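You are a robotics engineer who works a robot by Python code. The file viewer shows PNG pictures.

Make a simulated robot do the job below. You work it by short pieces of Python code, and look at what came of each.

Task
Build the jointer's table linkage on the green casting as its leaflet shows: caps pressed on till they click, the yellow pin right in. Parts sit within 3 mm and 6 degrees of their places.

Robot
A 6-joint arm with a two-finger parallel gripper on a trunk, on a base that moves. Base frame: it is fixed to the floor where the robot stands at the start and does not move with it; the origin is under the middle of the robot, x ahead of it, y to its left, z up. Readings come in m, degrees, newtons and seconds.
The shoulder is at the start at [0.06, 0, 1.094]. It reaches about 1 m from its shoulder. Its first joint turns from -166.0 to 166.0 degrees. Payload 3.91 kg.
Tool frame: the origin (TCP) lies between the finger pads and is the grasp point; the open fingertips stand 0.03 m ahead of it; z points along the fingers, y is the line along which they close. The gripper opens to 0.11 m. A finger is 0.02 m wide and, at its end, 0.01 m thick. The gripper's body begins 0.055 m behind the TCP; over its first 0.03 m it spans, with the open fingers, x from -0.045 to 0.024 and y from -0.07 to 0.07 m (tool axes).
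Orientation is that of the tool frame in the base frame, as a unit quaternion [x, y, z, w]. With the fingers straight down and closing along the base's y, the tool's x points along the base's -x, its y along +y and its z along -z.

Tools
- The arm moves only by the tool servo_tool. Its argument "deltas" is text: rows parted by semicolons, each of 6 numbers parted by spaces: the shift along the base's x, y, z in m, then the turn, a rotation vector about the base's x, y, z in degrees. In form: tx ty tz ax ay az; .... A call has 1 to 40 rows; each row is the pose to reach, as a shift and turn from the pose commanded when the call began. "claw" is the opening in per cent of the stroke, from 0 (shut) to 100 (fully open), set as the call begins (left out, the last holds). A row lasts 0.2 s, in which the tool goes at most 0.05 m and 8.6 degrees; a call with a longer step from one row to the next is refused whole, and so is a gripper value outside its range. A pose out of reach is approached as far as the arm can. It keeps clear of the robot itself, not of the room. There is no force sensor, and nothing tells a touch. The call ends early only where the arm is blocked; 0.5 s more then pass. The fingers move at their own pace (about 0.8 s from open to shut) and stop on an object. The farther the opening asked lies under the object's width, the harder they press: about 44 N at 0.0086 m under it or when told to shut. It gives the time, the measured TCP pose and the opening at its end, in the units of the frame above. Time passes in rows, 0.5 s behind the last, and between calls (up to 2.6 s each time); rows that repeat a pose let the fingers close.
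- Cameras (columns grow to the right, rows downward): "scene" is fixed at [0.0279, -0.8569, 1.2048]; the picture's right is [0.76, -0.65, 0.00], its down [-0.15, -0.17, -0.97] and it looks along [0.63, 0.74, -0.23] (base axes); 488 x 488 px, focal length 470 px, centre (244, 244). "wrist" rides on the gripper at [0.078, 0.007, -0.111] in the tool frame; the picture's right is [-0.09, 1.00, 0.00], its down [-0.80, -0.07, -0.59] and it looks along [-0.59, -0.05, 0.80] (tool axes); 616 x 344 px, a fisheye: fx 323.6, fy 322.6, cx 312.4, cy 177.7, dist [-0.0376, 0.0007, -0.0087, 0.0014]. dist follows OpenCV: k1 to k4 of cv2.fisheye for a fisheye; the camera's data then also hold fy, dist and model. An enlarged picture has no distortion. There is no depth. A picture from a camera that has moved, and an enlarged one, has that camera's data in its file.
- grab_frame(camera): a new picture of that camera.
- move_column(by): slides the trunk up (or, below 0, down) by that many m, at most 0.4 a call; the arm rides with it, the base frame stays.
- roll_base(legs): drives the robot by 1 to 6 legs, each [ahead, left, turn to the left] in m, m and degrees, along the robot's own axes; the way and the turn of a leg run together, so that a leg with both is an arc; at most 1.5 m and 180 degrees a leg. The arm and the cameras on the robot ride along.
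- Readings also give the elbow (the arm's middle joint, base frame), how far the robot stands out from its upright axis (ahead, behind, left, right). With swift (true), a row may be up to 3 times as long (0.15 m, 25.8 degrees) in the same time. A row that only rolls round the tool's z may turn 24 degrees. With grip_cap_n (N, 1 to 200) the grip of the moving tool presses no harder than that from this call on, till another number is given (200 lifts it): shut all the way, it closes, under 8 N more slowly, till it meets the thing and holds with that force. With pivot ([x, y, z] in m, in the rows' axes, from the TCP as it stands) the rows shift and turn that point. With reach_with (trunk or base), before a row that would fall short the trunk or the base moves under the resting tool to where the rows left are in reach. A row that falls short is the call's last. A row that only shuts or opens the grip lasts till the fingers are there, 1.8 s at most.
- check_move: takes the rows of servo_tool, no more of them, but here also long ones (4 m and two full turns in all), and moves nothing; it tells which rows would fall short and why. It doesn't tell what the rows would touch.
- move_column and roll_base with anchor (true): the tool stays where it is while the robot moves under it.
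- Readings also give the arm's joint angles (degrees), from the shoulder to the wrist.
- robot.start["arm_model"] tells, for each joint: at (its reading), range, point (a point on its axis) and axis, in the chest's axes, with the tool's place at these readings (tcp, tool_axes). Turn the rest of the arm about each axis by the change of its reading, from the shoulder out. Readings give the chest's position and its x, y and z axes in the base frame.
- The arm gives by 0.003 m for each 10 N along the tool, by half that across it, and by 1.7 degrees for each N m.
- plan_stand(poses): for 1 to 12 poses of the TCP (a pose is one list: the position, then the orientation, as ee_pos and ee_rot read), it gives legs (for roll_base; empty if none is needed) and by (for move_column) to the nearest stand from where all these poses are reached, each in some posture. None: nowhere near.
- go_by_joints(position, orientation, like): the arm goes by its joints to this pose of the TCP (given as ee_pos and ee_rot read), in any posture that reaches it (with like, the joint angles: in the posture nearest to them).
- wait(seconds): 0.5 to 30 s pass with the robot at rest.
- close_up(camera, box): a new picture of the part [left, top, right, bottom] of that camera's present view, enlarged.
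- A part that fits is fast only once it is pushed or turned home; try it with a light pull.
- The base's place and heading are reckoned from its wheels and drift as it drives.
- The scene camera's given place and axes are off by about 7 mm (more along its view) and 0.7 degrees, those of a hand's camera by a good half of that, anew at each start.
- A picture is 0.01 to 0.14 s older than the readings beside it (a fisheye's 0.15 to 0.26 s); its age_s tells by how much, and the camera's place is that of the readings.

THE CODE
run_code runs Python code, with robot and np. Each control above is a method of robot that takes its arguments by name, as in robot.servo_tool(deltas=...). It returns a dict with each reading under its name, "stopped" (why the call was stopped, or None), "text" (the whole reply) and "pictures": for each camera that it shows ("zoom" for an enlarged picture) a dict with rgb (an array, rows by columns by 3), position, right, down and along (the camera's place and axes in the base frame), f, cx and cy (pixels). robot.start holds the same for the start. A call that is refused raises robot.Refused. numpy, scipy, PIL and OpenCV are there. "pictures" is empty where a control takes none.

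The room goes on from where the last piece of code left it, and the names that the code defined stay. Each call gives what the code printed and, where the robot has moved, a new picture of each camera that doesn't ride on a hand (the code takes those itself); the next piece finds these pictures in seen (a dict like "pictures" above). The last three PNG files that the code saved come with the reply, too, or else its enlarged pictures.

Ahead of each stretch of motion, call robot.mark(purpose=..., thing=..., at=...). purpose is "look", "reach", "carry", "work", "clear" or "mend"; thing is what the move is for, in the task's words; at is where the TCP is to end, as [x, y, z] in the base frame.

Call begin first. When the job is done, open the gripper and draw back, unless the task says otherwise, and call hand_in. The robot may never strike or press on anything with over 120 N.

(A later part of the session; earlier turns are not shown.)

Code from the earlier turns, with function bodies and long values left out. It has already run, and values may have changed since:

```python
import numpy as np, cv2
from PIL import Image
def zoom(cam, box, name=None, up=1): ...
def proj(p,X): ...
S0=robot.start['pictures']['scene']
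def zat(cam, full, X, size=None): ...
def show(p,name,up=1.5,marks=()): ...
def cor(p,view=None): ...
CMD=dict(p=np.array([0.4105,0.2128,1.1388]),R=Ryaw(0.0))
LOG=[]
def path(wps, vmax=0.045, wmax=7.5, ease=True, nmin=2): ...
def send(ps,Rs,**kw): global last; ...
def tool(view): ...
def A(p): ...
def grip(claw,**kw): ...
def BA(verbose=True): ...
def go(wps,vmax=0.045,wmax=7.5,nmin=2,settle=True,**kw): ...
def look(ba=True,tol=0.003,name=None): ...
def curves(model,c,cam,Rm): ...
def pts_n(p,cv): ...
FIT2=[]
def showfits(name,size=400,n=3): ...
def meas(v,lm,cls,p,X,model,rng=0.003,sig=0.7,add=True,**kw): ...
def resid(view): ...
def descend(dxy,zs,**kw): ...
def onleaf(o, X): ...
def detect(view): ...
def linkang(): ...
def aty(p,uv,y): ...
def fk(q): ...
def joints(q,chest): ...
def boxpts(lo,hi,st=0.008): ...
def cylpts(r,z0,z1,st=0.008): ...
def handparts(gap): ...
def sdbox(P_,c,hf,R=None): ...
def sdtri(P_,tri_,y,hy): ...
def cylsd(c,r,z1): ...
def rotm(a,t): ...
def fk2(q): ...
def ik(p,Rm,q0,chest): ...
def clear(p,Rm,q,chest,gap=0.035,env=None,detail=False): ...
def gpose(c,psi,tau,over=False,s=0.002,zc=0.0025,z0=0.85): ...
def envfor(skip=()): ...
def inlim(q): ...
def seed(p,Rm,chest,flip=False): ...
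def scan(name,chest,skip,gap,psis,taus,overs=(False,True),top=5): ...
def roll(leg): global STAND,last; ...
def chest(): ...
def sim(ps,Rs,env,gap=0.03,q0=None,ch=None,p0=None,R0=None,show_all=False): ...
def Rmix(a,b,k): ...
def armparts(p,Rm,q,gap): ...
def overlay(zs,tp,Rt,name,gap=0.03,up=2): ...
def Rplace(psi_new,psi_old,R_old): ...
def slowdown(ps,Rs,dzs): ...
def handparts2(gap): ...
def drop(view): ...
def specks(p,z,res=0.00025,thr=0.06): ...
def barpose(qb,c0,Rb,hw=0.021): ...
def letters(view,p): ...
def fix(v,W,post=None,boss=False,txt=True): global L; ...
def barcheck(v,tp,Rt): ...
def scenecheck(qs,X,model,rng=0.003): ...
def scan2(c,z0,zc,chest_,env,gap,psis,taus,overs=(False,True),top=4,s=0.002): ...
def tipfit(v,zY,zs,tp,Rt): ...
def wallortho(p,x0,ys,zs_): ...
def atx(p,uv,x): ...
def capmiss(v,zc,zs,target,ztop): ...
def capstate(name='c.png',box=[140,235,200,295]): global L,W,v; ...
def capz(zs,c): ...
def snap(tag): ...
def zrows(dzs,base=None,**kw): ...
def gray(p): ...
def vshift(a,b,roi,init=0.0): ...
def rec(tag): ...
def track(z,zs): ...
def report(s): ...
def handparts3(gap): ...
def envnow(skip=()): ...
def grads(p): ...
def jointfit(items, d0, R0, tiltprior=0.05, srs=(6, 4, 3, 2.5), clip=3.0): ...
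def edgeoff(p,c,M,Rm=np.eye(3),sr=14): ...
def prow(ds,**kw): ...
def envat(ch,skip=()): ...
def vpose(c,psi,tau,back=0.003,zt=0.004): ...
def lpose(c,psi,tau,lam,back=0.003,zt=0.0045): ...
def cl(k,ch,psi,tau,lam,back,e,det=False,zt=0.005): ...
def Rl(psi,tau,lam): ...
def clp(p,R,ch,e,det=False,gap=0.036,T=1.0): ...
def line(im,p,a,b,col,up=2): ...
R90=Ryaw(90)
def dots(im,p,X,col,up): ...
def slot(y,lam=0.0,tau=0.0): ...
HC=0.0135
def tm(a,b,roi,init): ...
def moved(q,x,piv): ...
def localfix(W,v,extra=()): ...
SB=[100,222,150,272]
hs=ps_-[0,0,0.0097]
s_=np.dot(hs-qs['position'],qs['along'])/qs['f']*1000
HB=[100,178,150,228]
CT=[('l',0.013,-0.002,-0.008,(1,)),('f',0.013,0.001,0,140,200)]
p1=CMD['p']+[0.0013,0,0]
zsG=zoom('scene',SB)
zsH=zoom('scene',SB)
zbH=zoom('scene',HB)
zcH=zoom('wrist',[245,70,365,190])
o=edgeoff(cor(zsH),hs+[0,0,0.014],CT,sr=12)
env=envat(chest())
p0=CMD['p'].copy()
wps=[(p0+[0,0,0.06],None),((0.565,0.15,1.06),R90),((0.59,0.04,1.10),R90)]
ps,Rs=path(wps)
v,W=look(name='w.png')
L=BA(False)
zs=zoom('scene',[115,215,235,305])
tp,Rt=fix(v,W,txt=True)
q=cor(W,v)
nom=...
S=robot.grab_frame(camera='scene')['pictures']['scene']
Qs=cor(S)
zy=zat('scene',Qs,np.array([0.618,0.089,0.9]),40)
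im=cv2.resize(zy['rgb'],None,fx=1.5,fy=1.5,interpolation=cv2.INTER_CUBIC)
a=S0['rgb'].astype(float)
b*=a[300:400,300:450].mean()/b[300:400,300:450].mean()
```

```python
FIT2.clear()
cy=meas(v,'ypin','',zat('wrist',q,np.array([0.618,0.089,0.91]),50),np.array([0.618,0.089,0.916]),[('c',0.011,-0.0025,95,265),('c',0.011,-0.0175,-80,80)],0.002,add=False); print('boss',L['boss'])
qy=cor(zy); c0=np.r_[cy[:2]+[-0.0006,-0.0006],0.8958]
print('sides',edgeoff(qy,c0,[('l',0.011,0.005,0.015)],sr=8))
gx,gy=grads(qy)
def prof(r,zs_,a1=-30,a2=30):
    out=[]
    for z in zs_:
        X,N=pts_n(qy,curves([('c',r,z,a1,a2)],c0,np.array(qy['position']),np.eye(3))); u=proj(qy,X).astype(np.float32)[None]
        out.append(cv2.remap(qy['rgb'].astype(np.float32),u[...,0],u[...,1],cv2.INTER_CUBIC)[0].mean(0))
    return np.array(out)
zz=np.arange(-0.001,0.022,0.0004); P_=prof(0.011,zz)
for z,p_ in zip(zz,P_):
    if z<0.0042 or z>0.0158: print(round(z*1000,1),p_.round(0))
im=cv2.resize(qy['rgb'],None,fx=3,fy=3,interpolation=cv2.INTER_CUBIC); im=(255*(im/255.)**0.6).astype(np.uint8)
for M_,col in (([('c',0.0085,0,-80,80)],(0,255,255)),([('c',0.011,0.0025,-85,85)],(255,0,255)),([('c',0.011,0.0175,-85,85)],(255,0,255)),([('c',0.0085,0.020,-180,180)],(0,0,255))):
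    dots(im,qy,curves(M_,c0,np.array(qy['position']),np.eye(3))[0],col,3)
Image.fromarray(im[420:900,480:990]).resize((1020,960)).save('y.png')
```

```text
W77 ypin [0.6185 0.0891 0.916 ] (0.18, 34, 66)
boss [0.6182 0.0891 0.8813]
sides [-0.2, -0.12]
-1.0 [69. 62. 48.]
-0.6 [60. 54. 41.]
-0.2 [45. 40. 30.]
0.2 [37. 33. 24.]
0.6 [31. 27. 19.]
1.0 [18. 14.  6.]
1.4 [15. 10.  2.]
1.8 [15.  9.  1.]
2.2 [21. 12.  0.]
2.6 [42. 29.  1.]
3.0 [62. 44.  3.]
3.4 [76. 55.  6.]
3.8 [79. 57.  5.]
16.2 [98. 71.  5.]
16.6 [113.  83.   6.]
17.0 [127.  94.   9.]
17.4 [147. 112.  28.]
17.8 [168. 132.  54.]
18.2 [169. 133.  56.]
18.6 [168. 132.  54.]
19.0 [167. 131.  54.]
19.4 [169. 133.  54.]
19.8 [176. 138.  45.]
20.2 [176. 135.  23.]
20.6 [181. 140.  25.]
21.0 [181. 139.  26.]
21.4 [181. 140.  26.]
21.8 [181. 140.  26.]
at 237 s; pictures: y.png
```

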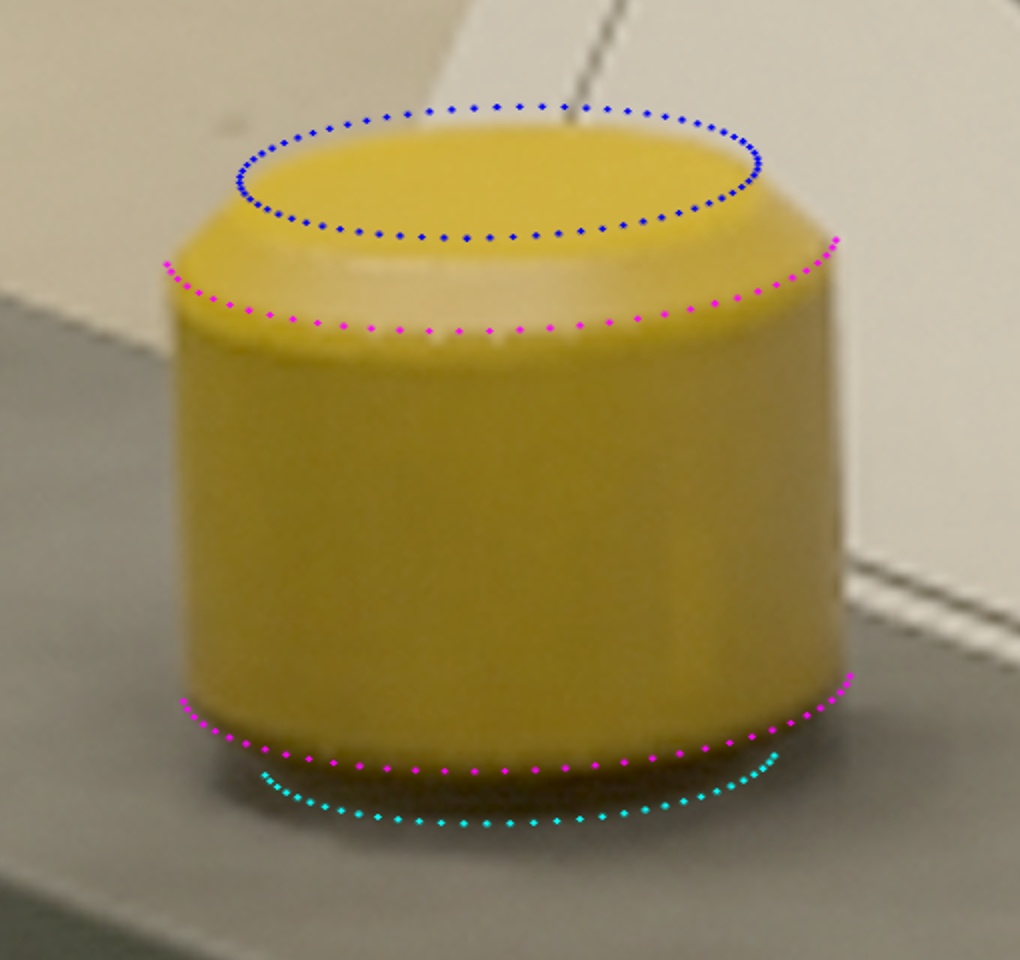

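Request:
hand_in()

```text
Handed in.
```

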